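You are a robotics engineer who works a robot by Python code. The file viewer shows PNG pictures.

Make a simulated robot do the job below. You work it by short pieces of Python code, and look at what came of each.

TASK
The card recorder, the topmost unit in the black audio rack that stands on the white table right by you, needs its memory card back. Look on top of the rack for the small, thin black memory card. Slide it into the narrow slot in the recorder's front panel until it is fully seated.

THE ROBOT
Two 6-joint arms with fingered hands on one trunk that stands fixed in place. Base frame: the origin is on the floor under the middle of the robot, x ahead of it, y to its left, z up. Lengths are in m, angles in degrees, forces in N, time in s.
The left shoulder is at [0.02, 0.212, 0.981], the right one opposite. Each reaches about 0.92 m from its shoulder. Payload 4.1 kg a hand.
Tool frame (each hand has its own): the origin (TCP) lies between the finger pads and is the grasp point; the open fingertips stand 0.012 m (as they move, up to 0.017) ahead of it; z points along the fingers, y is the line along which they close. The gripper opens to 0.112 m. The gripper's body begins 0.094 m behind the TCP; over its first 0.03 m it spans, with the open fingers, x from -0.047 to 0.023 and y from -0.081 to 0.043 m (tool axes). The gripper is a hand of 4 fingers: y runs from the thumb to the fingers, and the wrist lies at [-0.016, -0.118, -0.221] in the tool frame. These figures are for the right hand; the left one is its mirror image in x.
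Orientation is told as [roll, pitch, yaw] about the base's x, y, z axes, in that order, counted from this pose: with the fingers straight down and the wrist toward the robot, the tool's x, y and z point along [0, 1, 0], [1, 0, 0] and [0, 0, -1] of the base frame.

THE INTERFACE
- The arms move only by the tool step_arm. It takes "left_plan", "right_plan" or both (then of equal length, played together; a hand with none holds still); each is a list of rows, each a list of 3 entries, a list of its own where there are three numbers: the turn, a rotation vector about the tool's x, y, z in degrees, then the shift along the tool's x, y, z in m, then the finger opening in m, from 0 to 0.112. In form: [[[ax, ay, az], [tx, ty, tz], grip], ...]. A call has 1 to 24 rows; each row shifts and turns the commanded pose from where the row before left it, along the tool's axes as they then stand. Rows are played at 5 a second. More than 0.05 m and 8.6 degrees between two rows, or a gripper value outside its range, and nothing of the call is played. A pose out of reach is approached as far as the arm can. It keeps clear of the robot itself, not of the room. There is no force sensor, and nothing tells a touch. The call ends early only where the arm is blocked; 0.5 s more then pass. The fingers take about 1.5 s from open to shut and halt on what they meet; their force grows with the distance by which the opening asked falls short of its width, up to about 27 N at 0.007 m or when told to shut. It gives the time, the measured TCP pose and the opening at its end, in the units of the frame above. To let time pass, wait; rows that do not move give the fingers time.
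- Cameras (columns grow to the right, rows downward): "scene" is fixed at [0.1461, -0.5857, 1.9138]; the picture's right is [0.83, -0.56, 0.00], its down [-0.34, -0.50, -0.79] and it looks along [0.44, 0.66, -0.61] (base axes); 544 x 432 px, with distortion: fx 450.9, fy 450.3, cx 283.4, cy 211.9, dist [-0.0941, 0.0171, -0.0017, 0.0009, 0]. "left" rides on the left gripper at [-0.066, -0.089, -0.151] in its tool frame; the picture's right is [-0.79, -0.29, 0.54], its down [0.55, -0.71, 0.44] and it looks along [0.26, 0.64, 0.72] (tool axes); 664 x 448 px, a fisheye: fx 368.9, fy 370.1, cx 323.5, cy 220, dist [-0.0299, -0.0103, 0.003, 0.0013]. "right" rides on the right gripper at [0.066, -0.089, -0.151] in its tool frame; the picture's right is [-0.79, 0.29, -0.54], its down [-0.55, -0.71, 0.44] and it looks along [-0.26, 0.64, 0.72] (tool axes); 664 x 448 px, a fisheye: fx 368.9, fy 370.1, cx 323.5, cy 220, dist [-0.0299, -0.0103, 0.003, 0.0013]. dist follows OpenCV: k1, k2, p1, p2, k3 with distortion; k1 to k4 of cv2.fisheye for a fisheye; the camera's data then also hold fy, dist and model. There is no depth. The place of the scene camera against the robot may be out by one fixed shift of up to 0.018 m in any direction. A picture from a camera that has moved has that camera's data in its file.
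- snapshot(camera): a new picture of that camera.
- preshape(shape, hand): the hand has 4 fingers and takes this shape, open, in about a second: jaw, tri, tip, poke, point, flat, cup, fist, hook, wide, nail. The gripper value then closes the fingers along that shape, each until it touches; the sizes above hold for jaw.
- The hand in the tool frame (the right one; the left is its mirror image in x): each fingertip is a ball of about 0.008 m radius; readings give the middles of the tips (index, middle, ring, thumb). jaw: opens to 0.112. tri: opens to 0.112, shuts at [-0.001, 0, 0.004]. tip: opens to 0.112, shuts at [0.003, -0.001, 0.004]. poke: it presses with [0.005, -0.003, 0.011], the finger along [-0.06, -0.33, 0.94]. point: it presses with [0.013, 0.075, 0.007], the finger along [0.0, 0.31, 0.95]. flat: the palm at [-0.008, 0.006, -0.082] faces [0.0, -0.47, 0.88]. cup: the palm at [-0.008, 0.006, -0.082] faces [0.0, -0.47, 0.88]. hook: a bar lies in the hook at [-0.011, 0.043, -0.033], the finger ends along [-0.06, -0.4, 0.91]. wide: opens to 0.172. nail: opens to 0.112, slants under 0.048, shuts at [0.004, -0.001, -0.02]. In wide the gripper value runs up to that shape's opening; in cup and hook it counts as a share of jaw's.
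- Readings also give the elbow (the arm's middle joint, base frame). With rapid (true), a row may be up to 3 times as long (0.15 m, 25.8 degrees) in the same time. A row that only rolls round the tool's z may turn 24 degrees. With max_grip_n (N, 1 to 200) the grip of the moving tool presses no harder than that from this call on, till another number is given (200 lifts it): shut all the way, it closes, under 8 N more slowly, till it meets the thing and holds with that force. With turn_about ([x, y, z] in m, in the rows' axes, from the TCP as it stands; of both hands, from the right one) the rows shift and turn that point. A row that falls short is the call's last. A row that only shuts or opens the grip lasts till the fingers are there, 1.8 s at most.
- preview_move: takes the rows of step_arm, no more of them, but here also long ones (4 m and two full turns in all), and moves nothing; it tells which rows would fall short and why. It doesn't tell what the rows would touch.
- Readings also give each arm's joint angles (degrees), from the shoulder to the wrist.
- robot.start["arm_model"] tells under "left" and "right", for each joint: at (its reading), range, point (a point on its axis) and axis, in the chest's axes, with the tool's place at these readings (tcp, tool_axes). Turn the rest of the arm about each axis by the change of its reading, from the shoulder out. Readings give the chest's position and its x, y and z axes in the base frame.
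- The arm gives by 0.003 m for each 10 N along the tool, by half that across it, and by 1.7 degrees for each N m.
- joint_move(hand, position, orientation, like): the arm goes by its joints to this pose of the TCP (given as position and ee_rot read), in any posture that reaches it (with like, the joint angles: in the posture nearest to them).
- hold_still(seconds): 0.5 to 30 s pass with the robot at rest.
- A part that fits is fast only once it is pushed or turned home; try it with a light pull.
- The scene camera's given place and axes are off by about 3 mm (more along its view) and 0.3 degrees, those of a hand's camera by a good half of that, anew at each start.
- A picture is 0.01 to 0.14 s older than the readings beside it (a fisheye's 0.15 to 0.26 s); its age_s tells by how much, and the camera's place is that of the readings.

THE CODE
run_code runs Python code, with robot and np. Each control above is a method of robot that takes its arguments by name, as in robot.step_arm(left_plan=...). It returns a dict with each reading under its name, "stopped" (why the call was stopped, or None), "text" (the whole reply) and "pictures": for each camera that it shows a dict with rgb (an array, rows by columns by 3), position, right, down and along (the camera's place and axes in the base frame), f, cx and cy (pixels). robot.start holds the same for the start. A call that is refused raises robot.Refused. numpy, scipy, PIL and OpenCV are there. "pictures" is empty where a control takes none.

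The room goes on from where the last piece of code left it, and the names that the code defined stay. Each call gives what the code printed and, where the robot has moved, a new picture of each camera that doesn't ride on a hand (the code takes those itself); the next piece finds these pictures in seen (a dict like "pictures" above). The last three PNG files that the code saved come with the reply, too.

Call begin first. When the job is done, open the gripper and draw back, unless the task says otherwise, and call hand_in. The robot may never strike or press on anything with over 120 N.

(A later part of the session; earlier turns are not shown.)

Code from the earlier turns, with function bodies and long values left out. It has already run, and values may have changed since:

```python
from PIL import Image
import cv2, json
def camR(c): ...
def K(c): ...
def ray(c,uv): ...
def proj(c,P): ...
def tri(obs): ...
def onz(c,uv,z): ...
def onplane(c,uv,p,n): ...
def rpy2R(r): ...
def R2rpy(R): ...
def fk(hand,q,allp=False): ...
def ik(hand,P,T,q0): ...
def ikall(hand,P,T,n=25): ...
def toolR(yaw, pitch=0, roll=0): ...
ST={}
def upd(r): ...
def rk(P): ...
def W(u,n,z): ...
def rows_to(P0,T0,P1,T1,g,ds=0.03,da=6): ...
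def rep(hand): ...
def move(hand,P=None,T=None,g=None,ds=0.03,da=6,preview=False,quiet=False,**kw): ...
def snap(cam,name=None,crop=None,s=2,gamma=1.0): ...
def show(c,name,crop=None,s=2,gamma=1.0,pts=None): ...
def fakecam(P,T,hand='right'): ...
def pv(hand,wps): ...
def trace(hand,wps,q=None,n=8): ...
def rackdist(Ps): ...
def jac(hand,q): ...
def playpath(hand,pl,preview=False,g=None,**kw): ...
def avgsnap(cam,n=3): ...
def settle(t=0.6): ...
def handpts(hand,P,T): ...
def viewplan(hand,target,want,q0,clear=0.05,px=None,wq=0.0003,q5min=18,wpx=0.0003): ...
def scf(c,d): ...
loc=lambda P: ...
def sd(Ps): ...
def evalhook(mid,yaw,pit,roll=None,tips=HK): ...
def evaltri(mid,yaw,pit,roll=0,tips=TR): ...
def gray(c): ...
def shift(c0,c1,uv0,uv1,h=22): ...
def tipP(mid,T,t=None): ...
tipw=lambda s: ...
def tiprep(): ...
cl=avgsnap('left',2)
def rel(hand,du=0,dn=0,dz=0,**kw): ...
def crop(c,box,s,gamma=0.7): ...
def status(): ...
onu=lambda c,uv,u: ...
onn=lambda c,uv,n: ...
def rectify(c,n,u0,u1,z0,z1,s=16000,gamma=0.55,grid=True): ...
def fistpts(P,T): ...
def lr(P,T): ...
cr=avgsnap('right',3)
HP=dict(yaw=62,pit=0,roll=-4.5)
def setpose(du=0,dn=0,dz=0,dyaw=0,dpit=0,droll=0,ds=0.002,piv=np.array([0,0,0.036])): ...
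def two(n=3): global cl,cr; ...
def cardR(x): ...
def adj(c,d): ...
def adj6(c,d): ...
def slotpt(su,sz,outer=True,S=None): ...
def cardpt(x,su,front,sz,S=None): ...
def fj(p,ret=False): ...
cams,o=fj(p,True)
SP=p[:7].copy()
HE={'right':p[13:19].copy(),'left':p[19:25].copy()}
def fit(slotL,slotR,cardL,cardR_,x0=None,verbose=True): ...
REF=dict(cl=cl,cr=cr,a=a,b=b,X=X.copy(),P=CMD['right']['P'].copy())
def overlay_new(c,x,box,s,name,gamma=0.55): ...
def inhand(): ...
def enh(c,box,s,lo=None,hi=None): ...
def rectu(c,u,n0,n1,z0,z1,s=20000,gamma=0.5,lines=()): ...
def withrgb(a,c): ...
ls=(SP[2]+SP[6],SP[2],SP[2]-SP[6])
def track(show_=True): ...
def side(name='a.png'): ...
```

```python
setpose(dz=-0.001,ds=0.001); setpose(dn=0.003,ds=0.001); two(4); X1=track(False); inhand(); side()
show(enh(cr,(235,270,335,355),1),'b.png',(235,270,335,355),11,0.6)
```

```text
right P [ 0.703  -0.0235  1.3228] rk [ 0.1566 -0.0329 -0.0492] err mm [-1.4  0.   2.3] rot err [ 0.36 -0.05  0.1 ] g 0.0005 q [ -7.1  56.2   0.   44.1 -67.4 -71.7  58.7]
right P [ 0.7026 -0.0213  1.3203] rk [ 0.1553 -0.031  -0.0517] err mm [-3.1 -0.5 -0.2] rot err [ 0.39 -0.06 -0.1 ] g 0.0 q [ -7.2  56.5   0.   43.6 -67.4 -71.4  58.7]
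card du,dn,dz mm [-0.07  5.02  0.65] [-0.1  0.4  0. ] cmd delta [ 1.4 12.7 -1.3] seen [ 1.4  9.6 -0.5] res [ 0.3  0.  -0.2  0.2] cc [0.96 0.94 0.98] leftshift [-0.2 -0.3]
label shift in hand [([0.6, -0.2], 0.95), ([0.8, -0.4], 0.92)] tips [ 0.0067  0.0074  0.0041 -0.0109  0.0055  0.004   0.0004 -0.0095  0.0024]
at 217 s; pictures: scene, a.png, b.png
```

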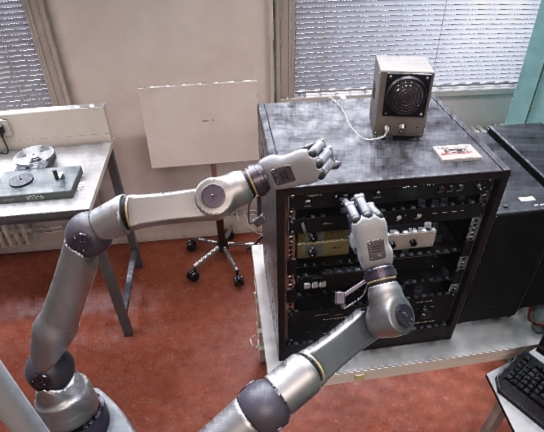

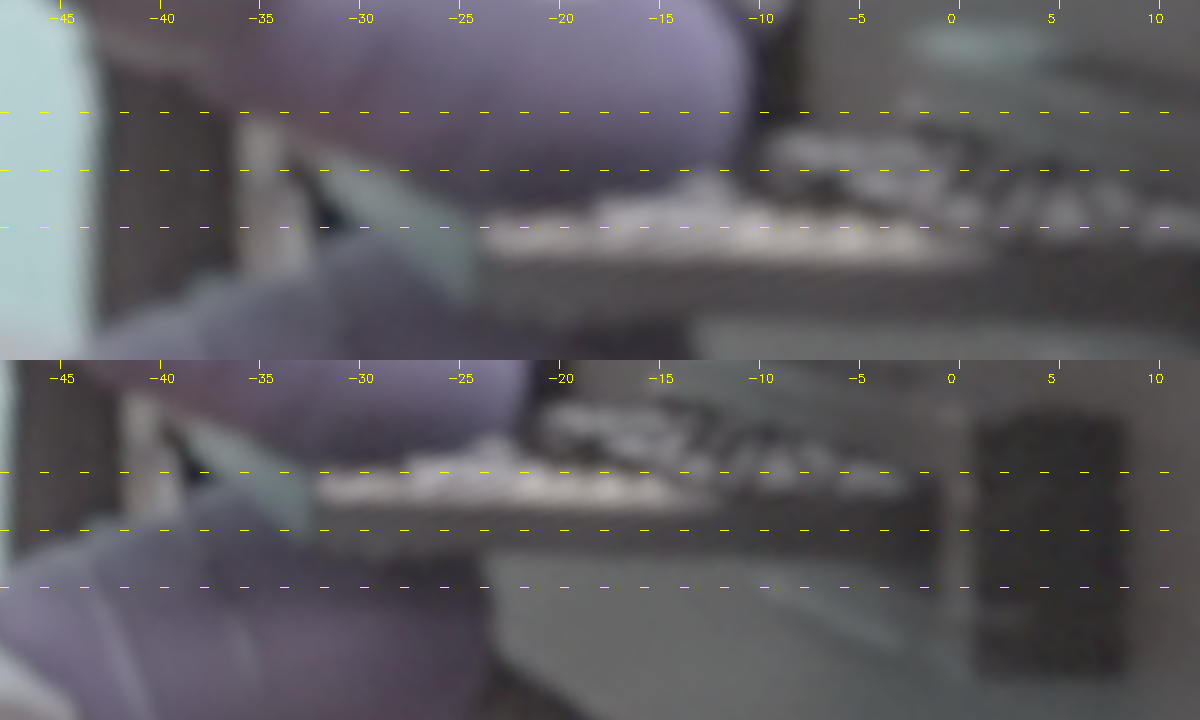

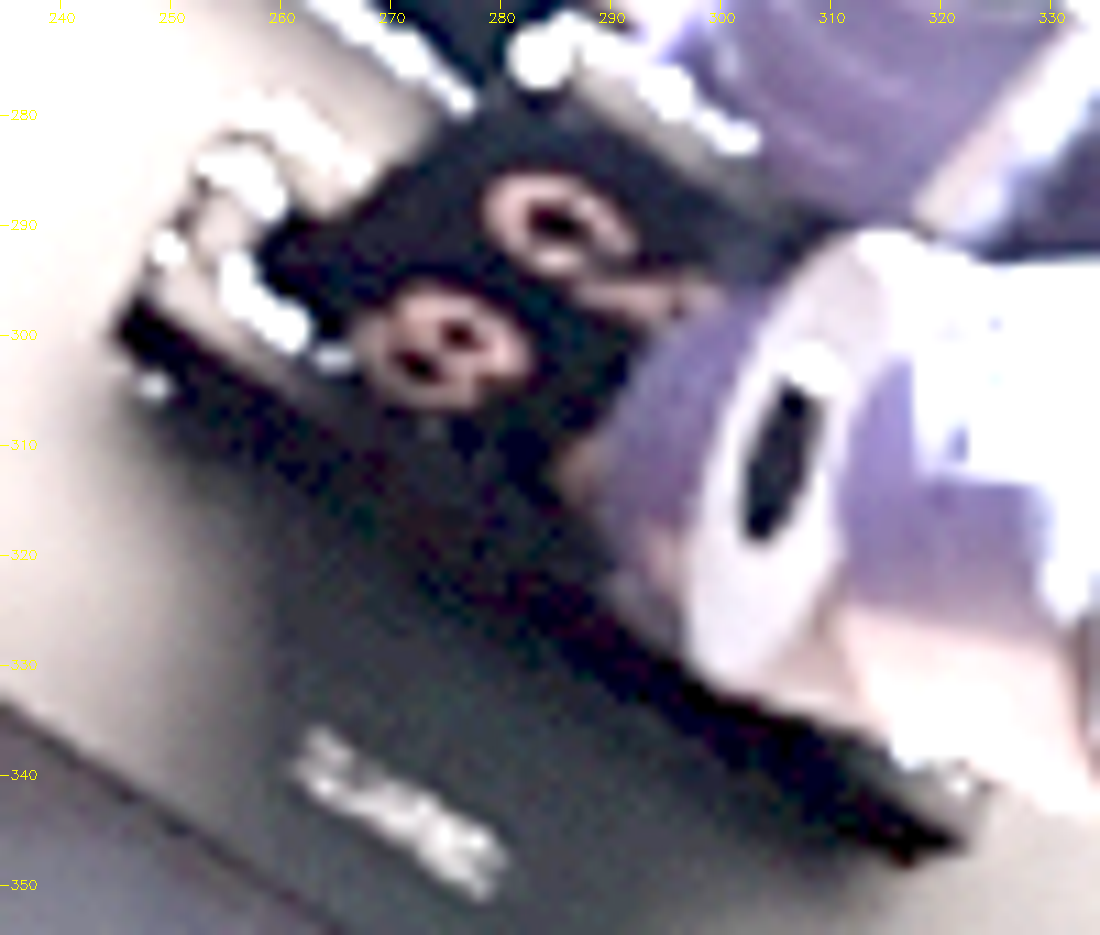

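```python
setpose(dn=0.006,du=0.0004,ds=0.001); two(4)
try: X1=track(False); inhand()
except Exception as e: print('track failed')
side()
show(enh(cr,(235,260,335,355),1),'b.png',(235,260,335,355),10,0.6)
```

```text
right P [ 0.706  -0.0185  1.3212] rk [ 0.1572 -0.0271 -0.0508] err mm [-2.7 -2.9  0.7] rot err [ 0.45 -0.09 -0.2 ] g 0.0 q [ -7.5  57.9   0.   40.9 -67.7 -70.8  60. ]
card du,dn,dz mm [5.45 6.92 7.02] [-0.1  0.4  0. ] cmd delta [ 1.8 18.7 -1.3] seen [ 7.  11.5  5.8] res [-13.4  -1.1   9.7 -10.9] cc [0.95 0.88 0.44] leftshift [0.1 0.6]
label shift in hand [([1.3, -1.9], 0.91), ([0.2, -2.9], 0.89)] tips [ 0.0067  0.0074  0.0041 -0.0109  0.0055  0.004   0.0004 -0.0095  0.0024]
at 219 s; pictures: scene, a.png, b.png
```

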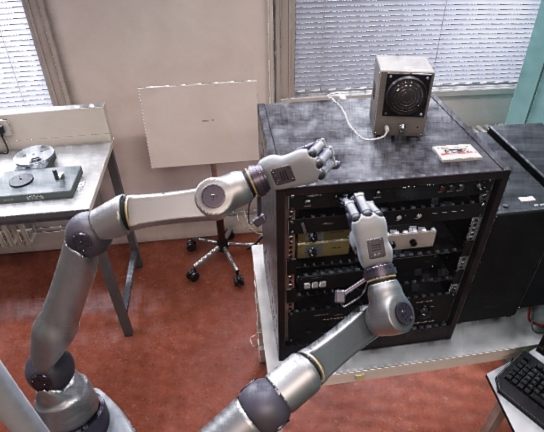

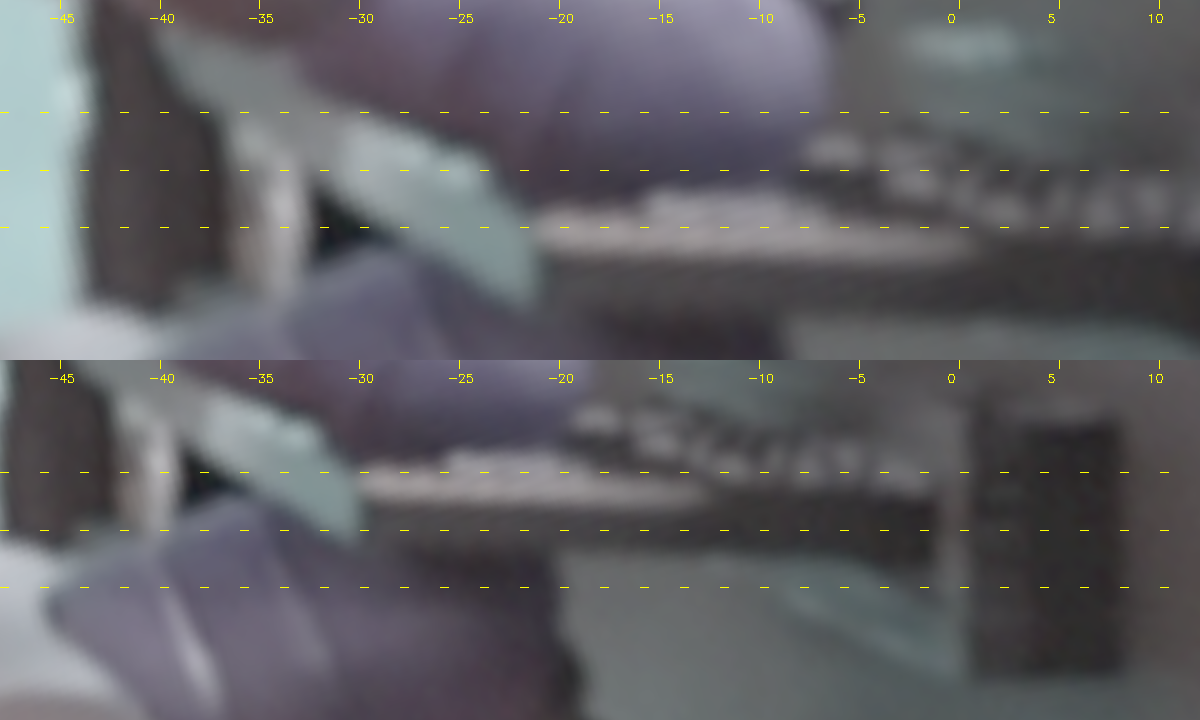

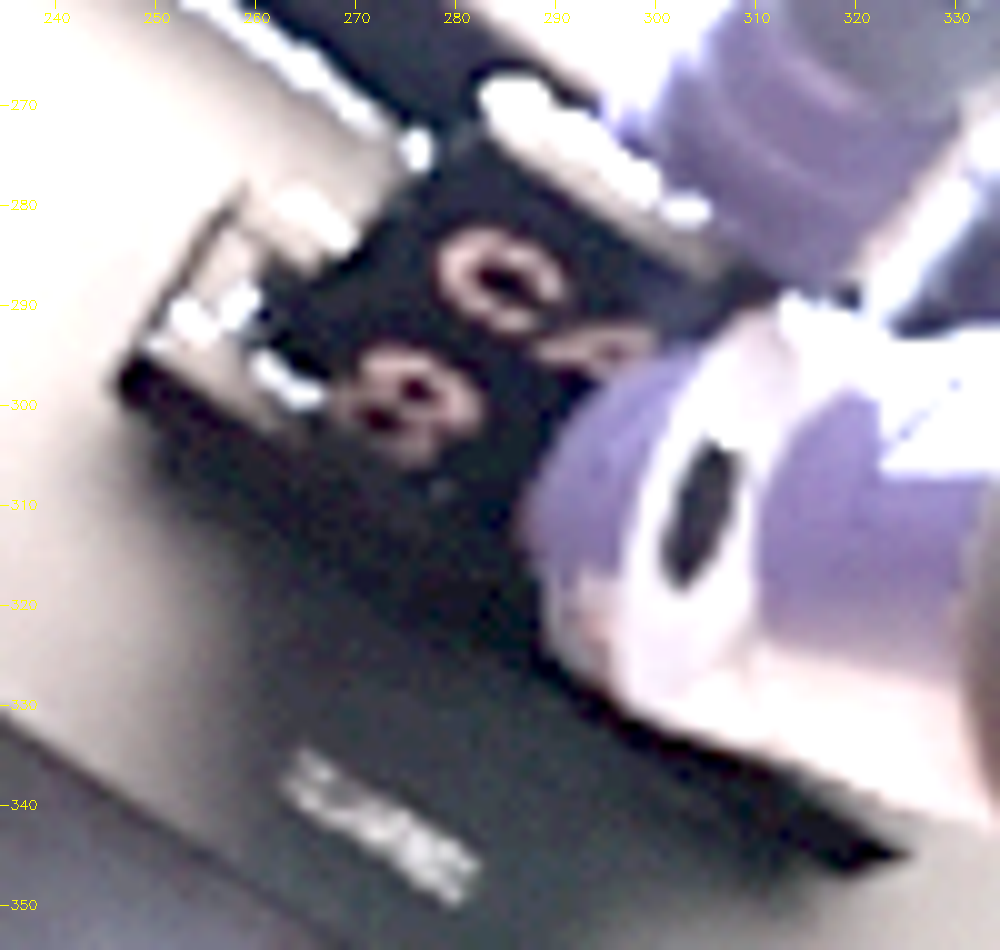

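```python
setpose(dn=-0.0055,ds=0.001); two(6); side()
def front(name='b.png',n=None):
    b=adj6(cr,HE['right'])
    im=rectify(b,SP[1] if n is None else n,0.12,0.195,-0.066,-0.034,gamma=0.4)
    Image.fromarray(im).save(name)
front(); show(cr,'c.png',(235,260,335,355),10,0.4); print(ST['right']['tips'])
```

```text
right P [ 0.7046 -0.0194  1.3203] rk [ 0.1563 -0.0285 -0.0517] err mm [-1.7  1.2 -0.2] rot err [ 0.39  0.05 -0.  ] g 0.0 q [ -7.4  57.3   0.   42.1 -67.6 -71.1  59.4]
[[ 0.0067  0.0074  0.0041]
 [-0.0109  0.0055  0.004 ]
 [-0.0278 -0.024  -0.0635]
 [ 0.0004 -0.0095  0.0024]]
at 221 s; pictures: scene, a.png, b.png, c.png
```

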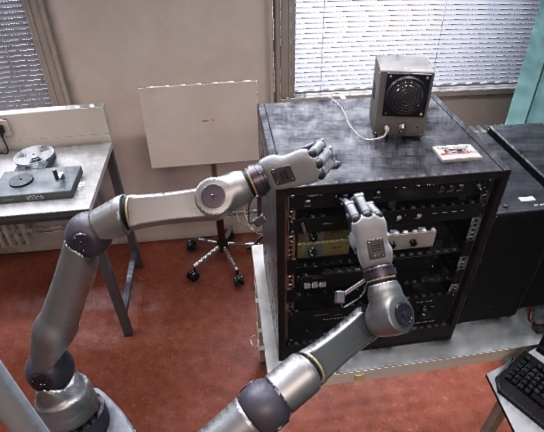

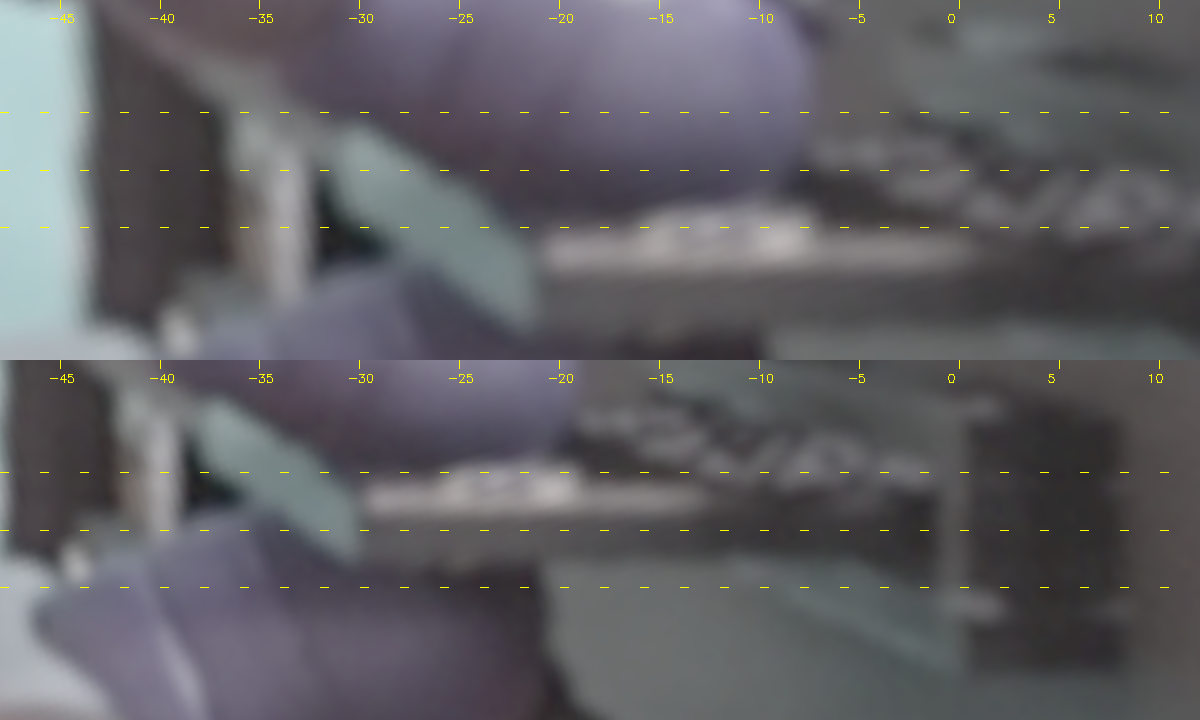

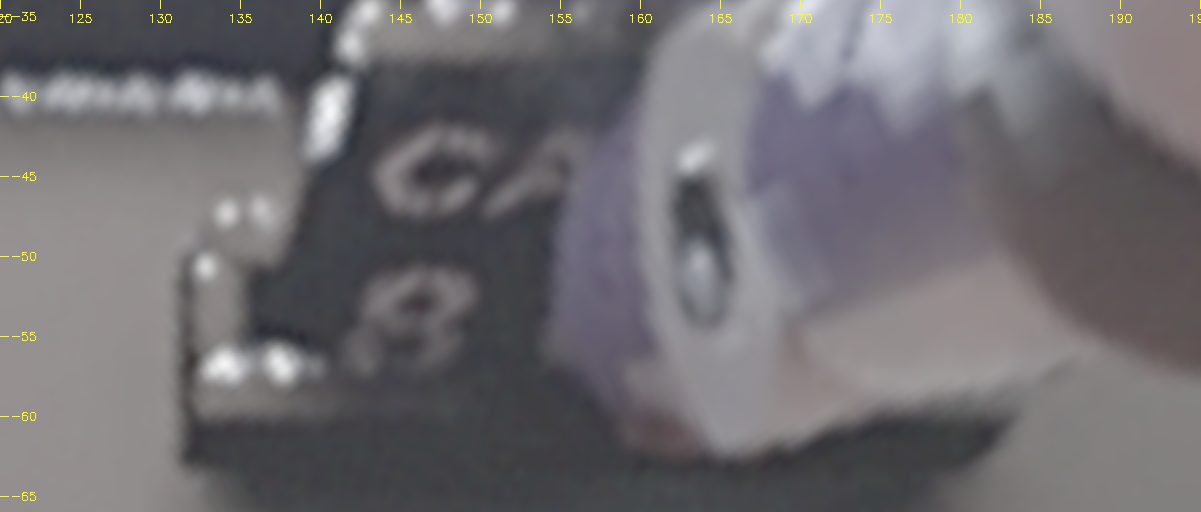

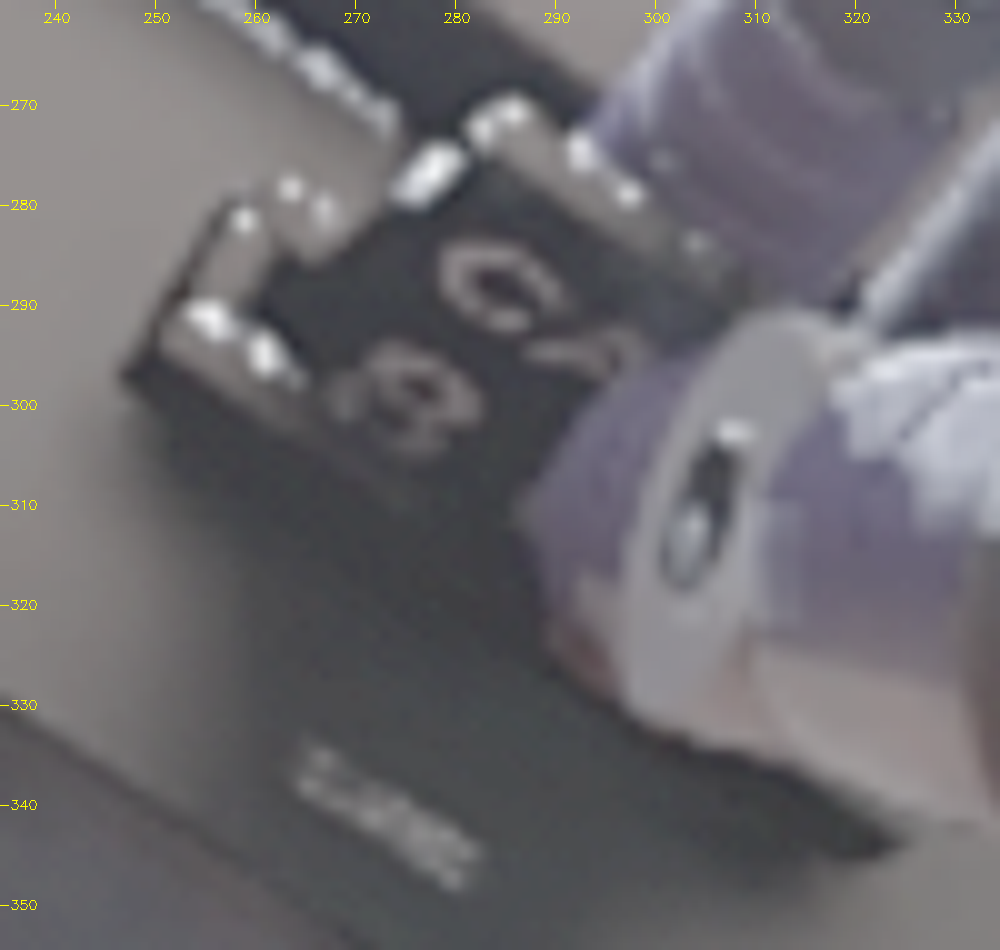

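```python
print(rk(cr['position']))
setpose(dn=-0.0025,ds=0.001)
setpose(dyaw=1.8,dpit=0.6,droll=0.3,du=-0.0004,dz=-0.0004,ds=0.001); two(6); side(); front(); print(ST['right']['tips'][[0,1,3]]); print(rk(cr['position']))
```

```text
[ 0.1074 -0.1794 -0.1469]
right P [ 0.7056 -0.0204  1.3186] rk [ 0.1576 -0.0289 -0.0534] err mm [ 0.4  2.4 -1.9] rot err [ 0.23 -0.1  -0.11] g 0.0 q [ -7.3  57.    0.   42.9 -67.6 -71.3  59.1]
right P [ 0.7062 -0.0206  1.3196] rk [ 0.1583 -0.0289 -0.0524] err mm [ 0.3  2.5 -0.8] rot err [ 0.22 -0.25  0.07] g 0.0 q [ -6.6  61.3   0.   33.1 -70.5 -71.1  66.2]
[[ 0.0067  0.0074  0.0041]
 [-0.0109  0.0055  0.004 ]
 [-0.0003 -0.0092  0.0044]]
[ 0.1112 -0.1834 -0.1452]
at 224 s; pictures: scene, a.png, b.png
```

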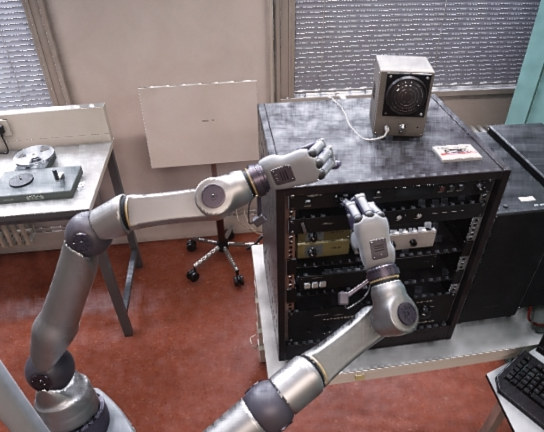

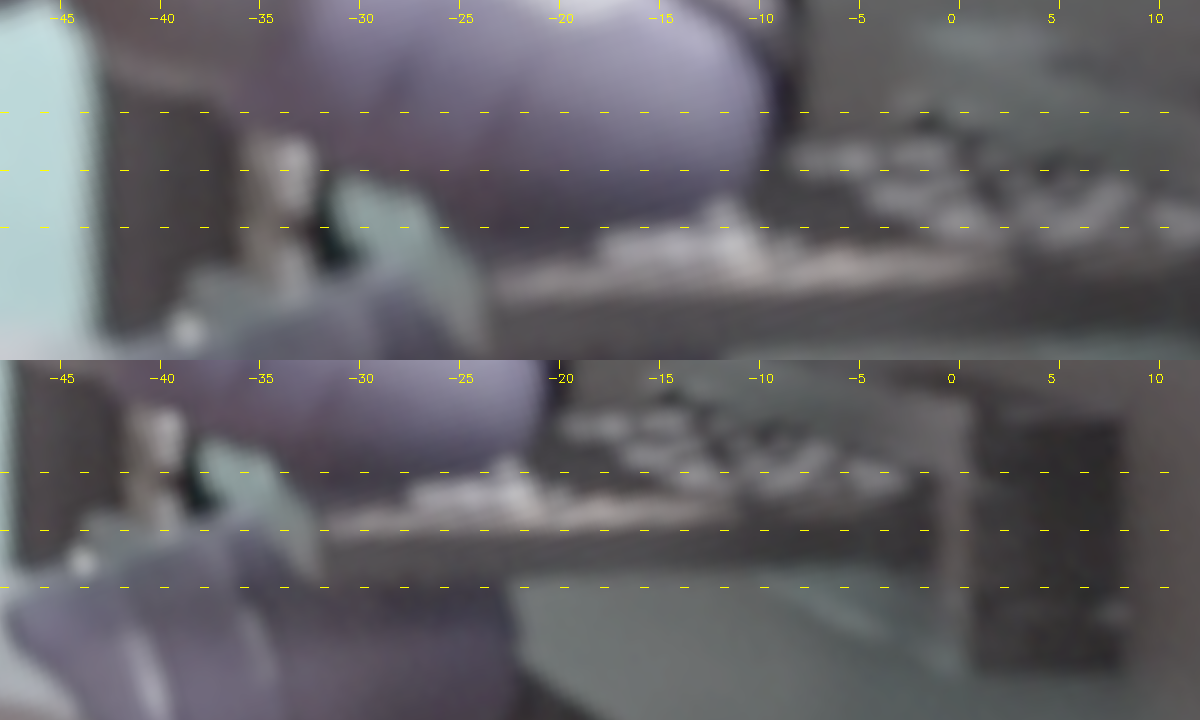

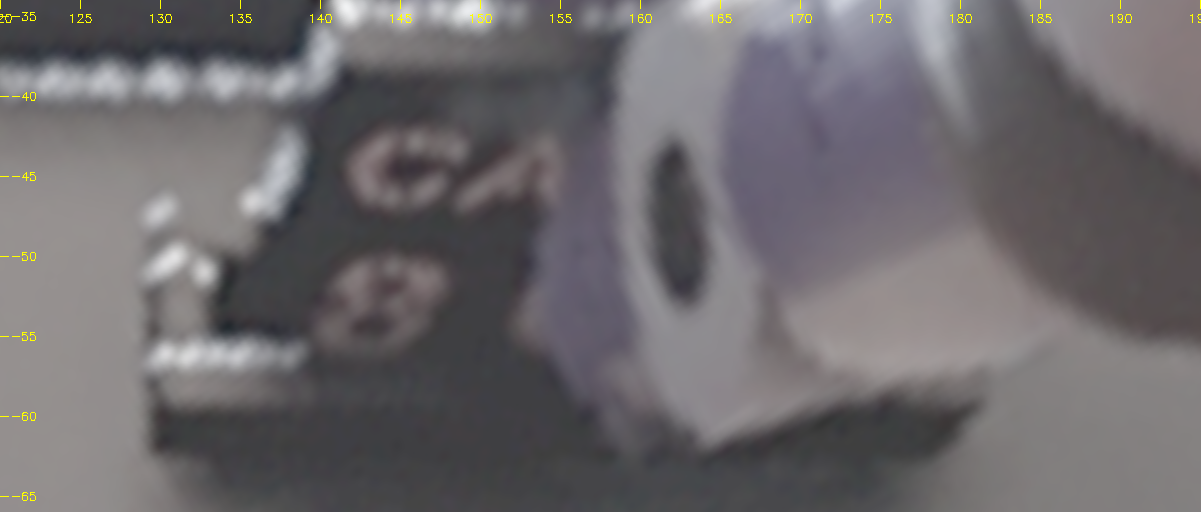

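```python
setpose(dz=0.0009,dn=0.002,du=-0.0002,ds=0.001); two(3); side('c.png')
setpose(dn=0.005,ds=0.001); two(4); side(); front(); print(ST['right']['tips'][[0,1,3]])
```

```text
right P [ 0.7058 -0.0195  1.3196] rk [ 0.1574 -0.028  -0.0524] err mm [-0.8  1.7 -1.7] rot err [ 0.25 -0.27 -0.03] g 0.0 q [ -6.7  62.2   0.   30.9 -70.9 -70.6  67.5]
right P [ 0.7062 -0.0186  1.3216] rk [ 0.1574 -0.0271 -0.0504] err mm [-2.6 -1.9  0.3] rot err [ 0.35 -0.21 -0.13] g 0.0 q [ -6.8  64.7   0.   25.4 -71.9 -69.4  70.5]
[[ 0.0067  0.0074  0.0041]
 [-0.0109  0.0055  0.004 ]
 [-0.0003 -0.0092  0.0044]]
at 228 s; pictures: scene, c.png, a.png, b.png
```

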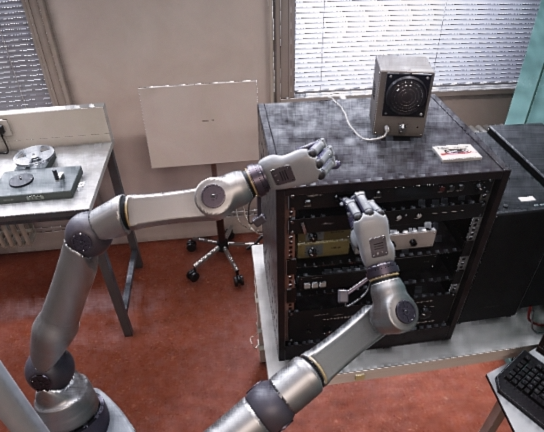

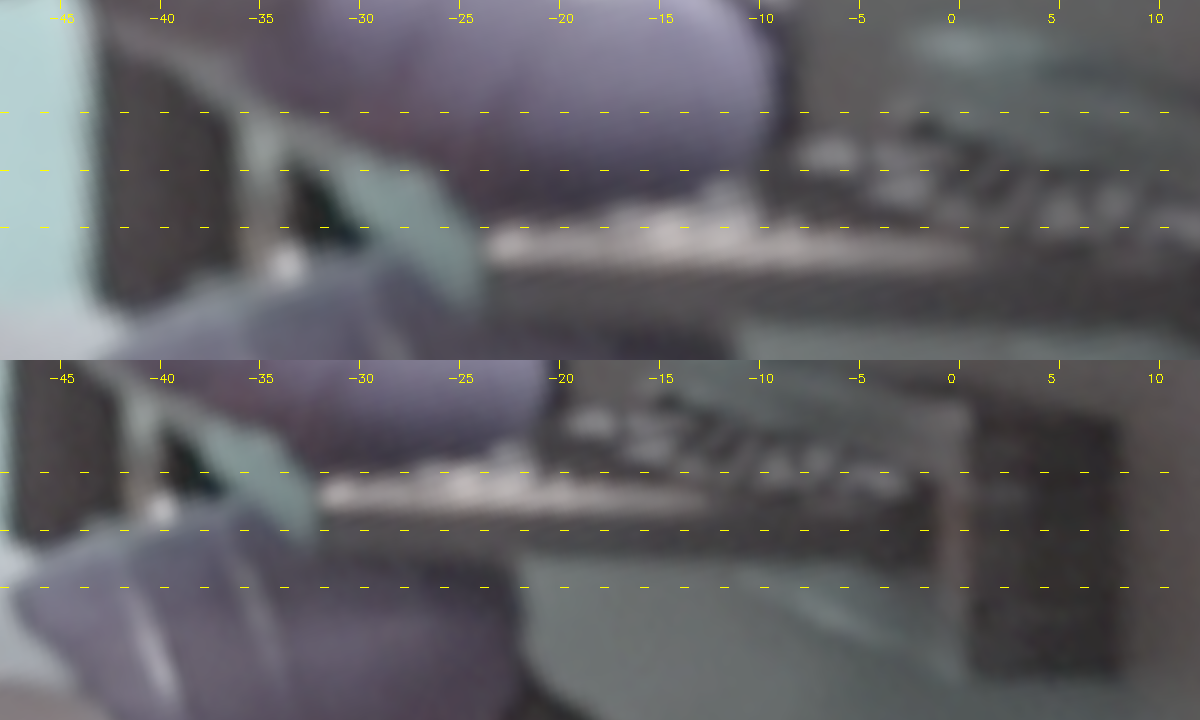

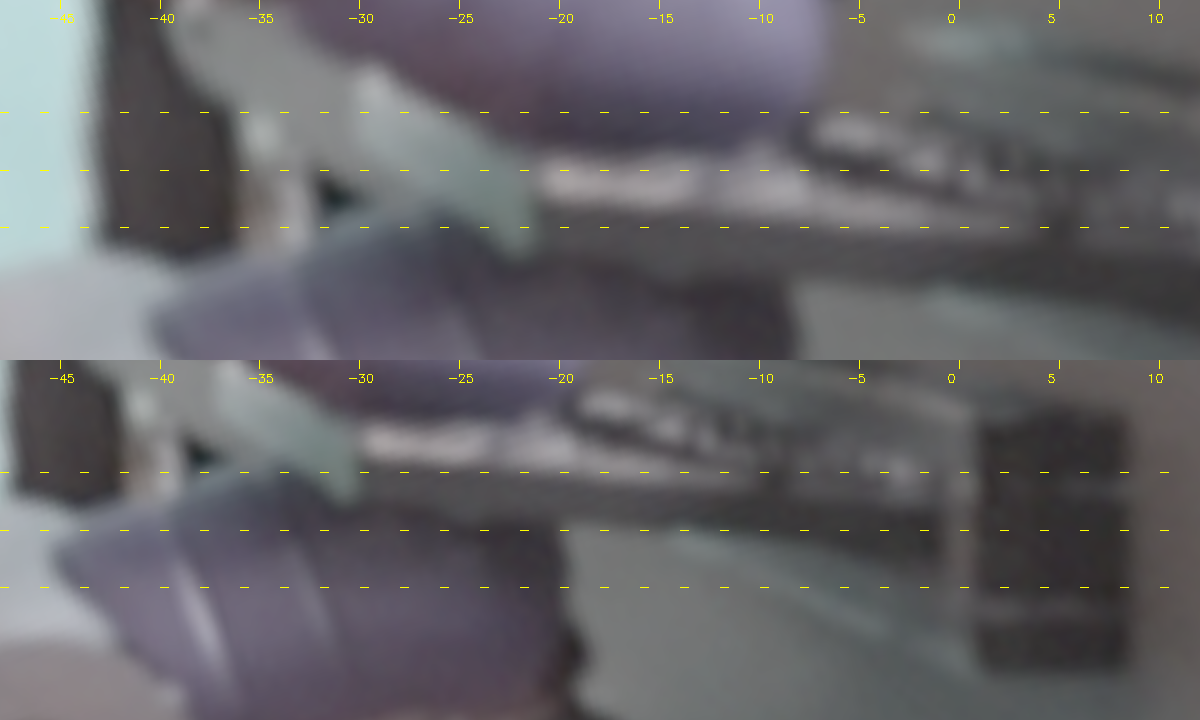

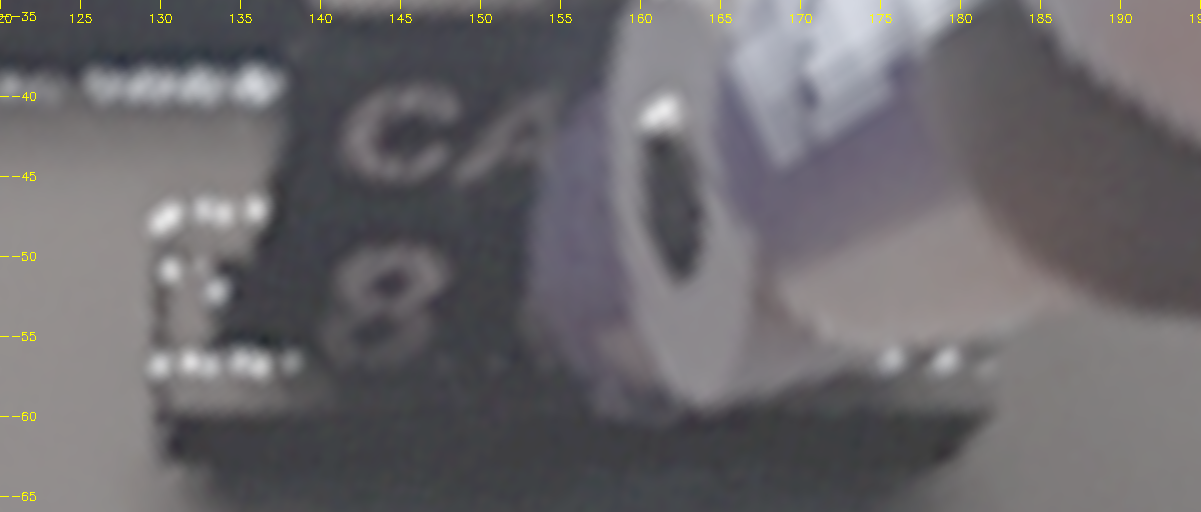

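```python
setpose(dn=-0.005,dz=-0.0005,ds=0.001)
def enh2(im,lo,hi):
    g=cv2.GaussianBlur(im.astype(np.float32),(0,0),3); return np.clip((g-lo)/(hi-lo)*255,0,255).astype(np.uint8)
out=[]
for k,c_ in (('A7',cams[0]),('A4',cams[1]),('A8',cams[2])):
    im=rectify(c_,SP[1],0.125,0.188,-0.061,-0.044,s=20000,gamma=1.0,grid=False)
    core=im[130:210,300:900].mean(); print(k,core,im[130:210,300:900].std())
    out.append(enh2(im,max(0,core-6),core+14))
Image.fromarray(np.vstack(out)).save('a.png')
two(4); side('b.png')
```

```text
right P [ 0.7058 -0.0193  1.3209] rk [ 0.1573 -0.0279 -0.0511] err mm [-0.8  1.9  0.1] rot err [ 0.21 -0.25  0.17] g 0.0 q [ -6.7  64.7   0.   25.5 -72.  -69.8  70.5]
A7 7.923340277777778 1.100690292644641
A4 9.1356875 1.6281333081201972
A8 7.803770833333333 1.0636877427841809
at 230 s; pictures: scene, a.png, b.png
```

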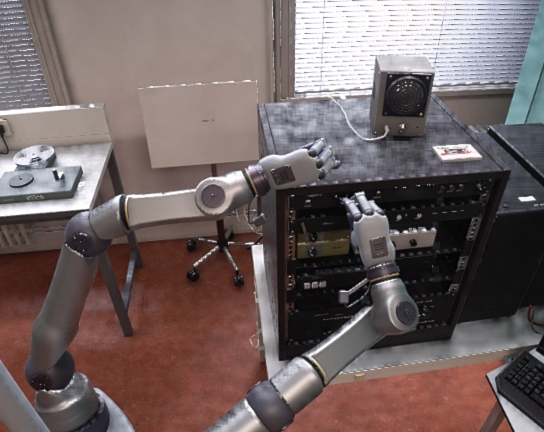

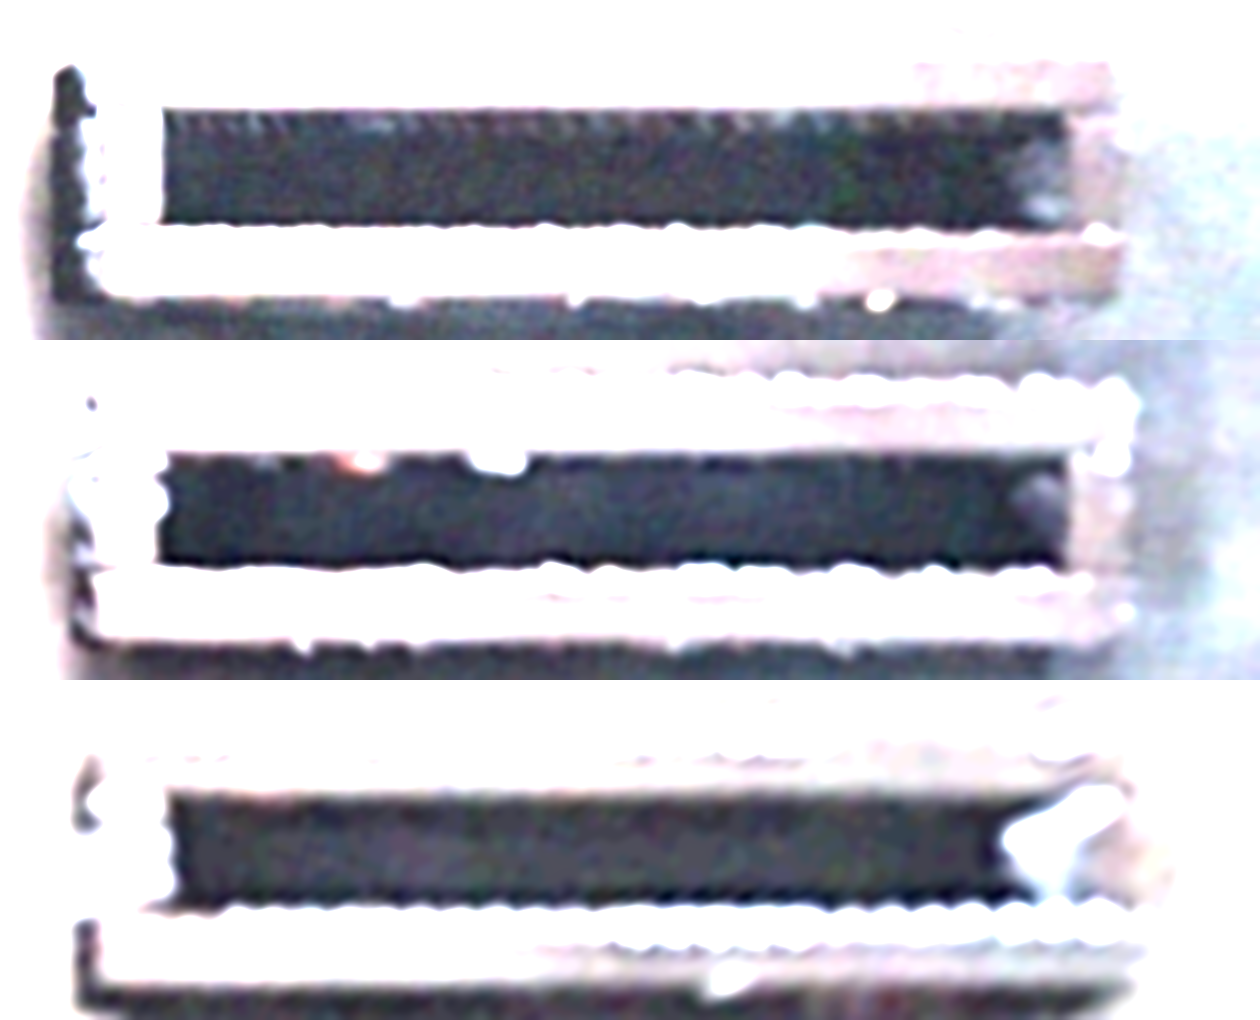

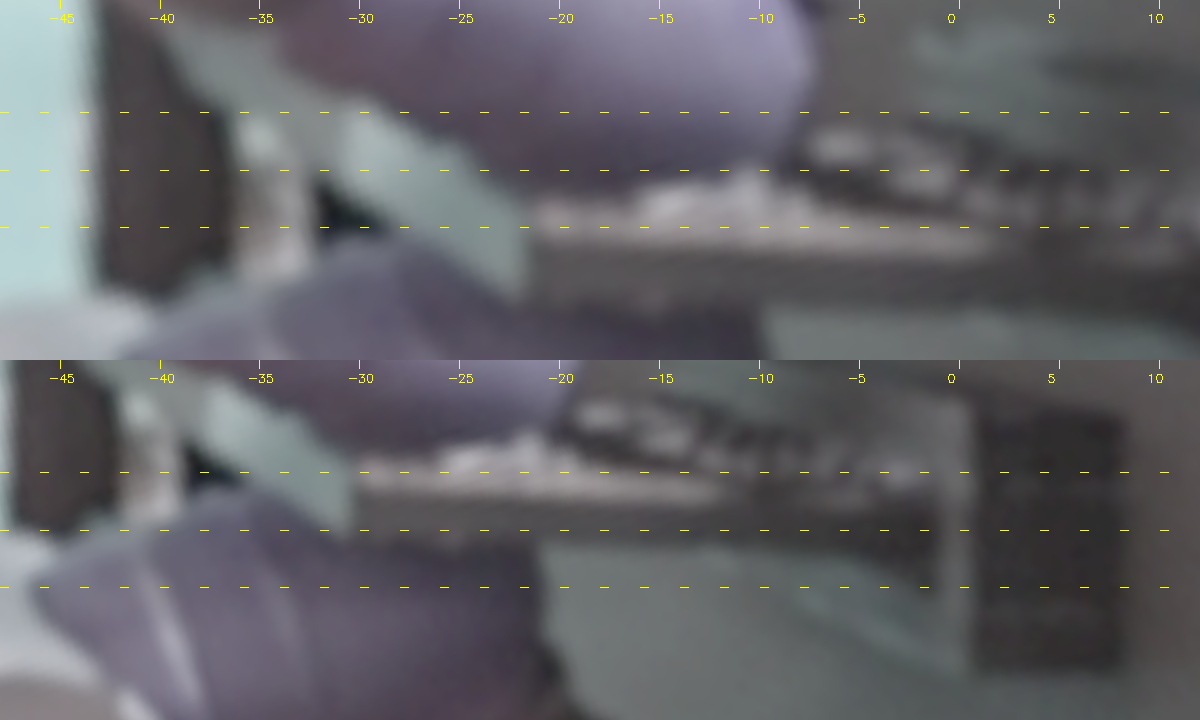

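```python
for yaw in (64,65,66,67):
    for n in (-0.027,-0.021,-0.015):
        q,e=ik('right',W(0.156,n,-0.052),toolR(yaw,HP['pit'],HP['roll']),ST['right']['q']); print(yaw,n,round(q[3]),round(e*1000,1),end=' | ')
    print()
print(HP)
def front(name='b.png',n=None):
    b=adj6(cr,HE['right'])
    im=rectify(b,SP[1] if n is None else n,0.124,0.160,-0.063,-0.036,s=30000,gamma=0.4)
    Image.fromarray(im).save(name)
front('c.png')
setpose(dn=-0.003,ds=0.001)
setpose(dyaw=-2.5,du=-0.001,ds=0.001); two(6); side(); front(); print(ST['right']['tips'][[0,1,3]])
```

```text
64 -0.027 51 0.0 | 64 -0.021 49 0.0 | 64 -0.015 47 0.0 | 
65 -0.027 48 0.0 | 65 -0.021 46 0.0 | 65 -0.015 44 0.0 | 
66 -0.027 45 0.0 | 66 -0.021 43 0.0 | 66 -0.015 40 0.0 | 
67 -0.027 42 0.0 | 67 -0.021 39 0.0 | 67 -0.015 35 0.0 | 
{'yaw': 68.5, 'pit': 1.0, 'roll': -5.3}
right P [ 0.7048 -0.0215  1.319 ] rk [ 0.1574 -0.0303 -0.053 ] err mm [-0.5  2.4 -1.8] rot err [ 0.26 -0.16 -0.03] g 0.0 q [ -6.7  61.6   0.   32.3 -70.7 -70.8  66.8]
right P [ 0.704  -0.0206  1.32  ] rk [ 0.1563 -0.0298 -0.052 ] err mm [ 1.1  2.2 -0.8] rot err [0.16 0.12 0.26] g 0.0 q [ -7.3  55.3   0.   45.8 -67.6 -70.8  58.2]
[[ 0.0072  0.0076  0.0037]
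 [-0.0109  0.0055  0.004 ]
 [-0.0014 -0.0086  0.0042]]
at 233 s; pictures: scene, c.png, a.png, b.png
```

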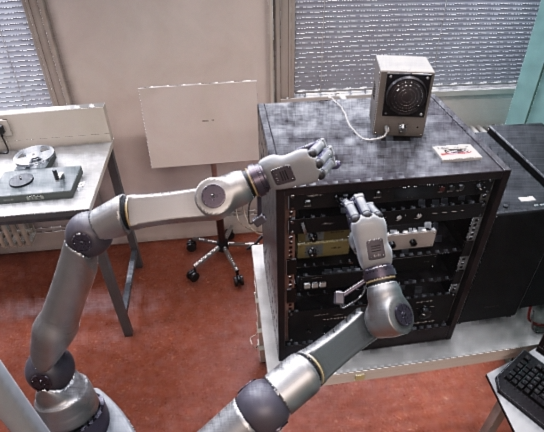

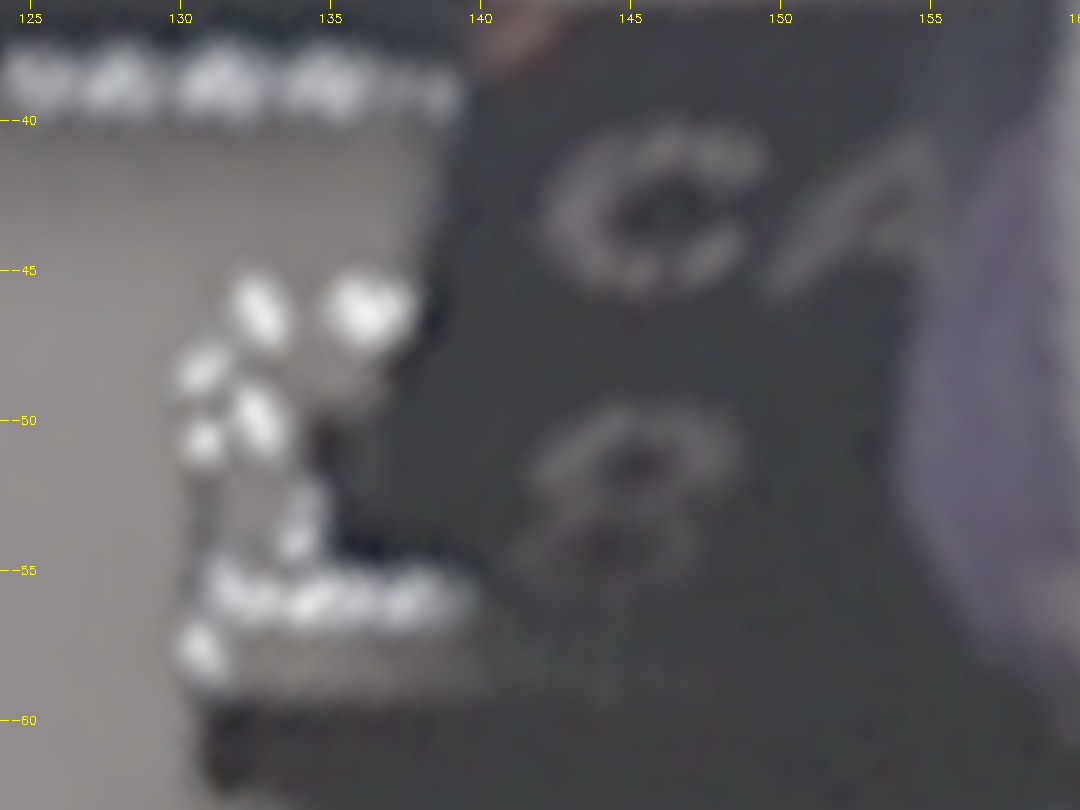

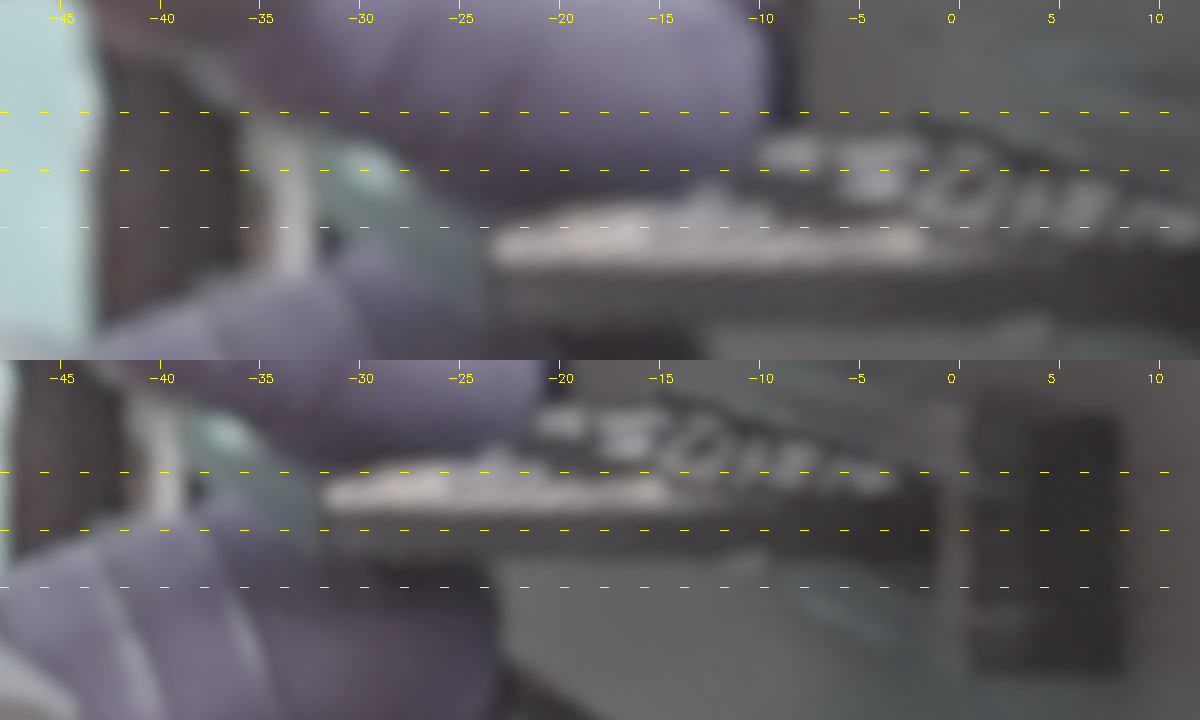

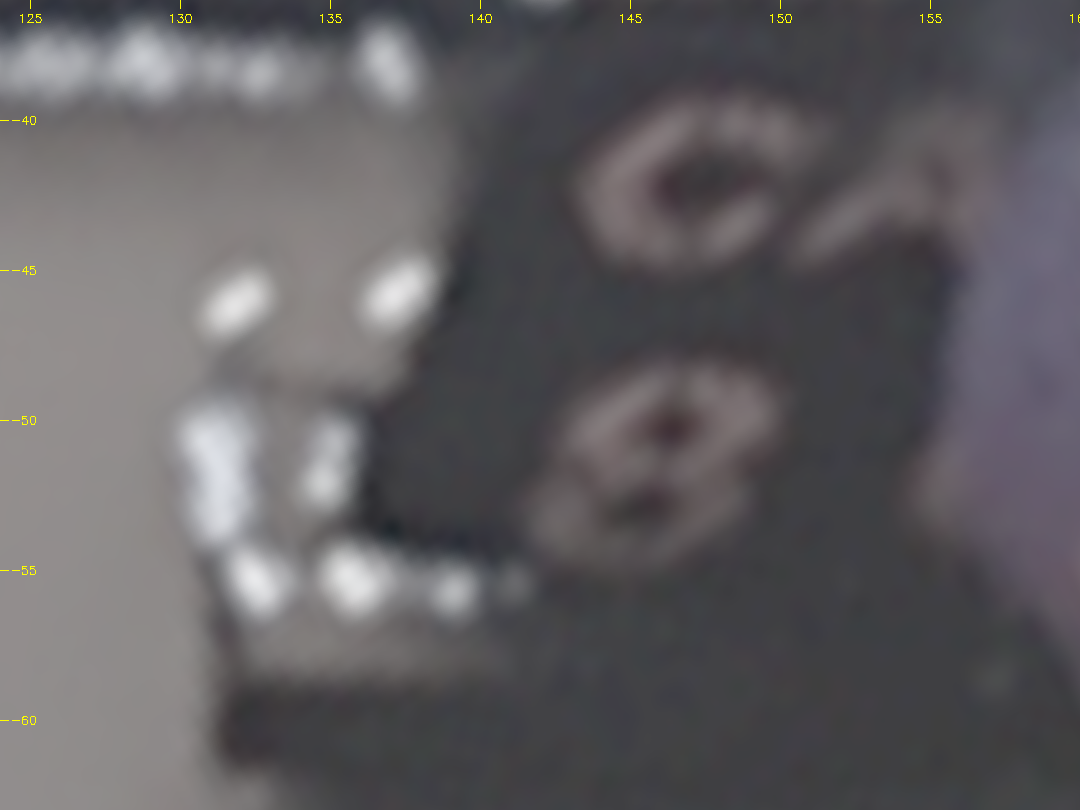

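```python
def sideim():
    a0=REF['a']; s0=proj(a0,slotpt(-1,-1))+[-8,14]; sm,c0=shift(REF['cl'],cl,s0,s0,h=12); ds=sm-s0
    a_=withrgb(a0,cl); a_['cx']+=ds[0]; a_['cy']+=ds[1]
    return rectu(a_,SP[0]-0.0215,-0.048,0.012,-0.060,-0.044,lines=ls)
ims=[]
for dn,dz in ((0.002,-0.0006),(0.002,0),(0.002,-0.0002)):
    setpose(dn=dn,dz=dz,ds=0.001); cl=avgsnap('left',4); ims.append(sideim())
Image.fromarray(np.vstack(ims)).save('a.png'); cr=avgsnap('right',4); front()
```

```text
right P [ 0.7025 -0.0205  1.3198] rk [ 0.1549 -0.0304 -0.0522] err mm [-1.3  0.5 -0.4] rot err [0.18 0.11 0.26] g 0.0 q [ -7.4  55.    0.   46.3 -67.5 -70.9  57.8]
right P [ 0.7032 -0.0199  1.3202] rk [ 0.1553 -0.0295 -0.0518] err mm [-1.5 -0.7 -0. ] rot err [ 0.19 -0.02  0.26] g 0.0 q [ -7.4  55.6   0.   45.3 -67.6 -70.8  58.1]
right P [ 0.705  -0.0182  1.3194] rk [ 0.1562 -0.0272 -0.0526] err mm [-0.5 -0.8 -0.6] rot err [0.29 0.04 0.16] g 0.0 q [ -7.5  55.6   0.   45.5 -67.4 -70.8  57.9]
at 237 s; pictures: scene, a.png, b.png
```

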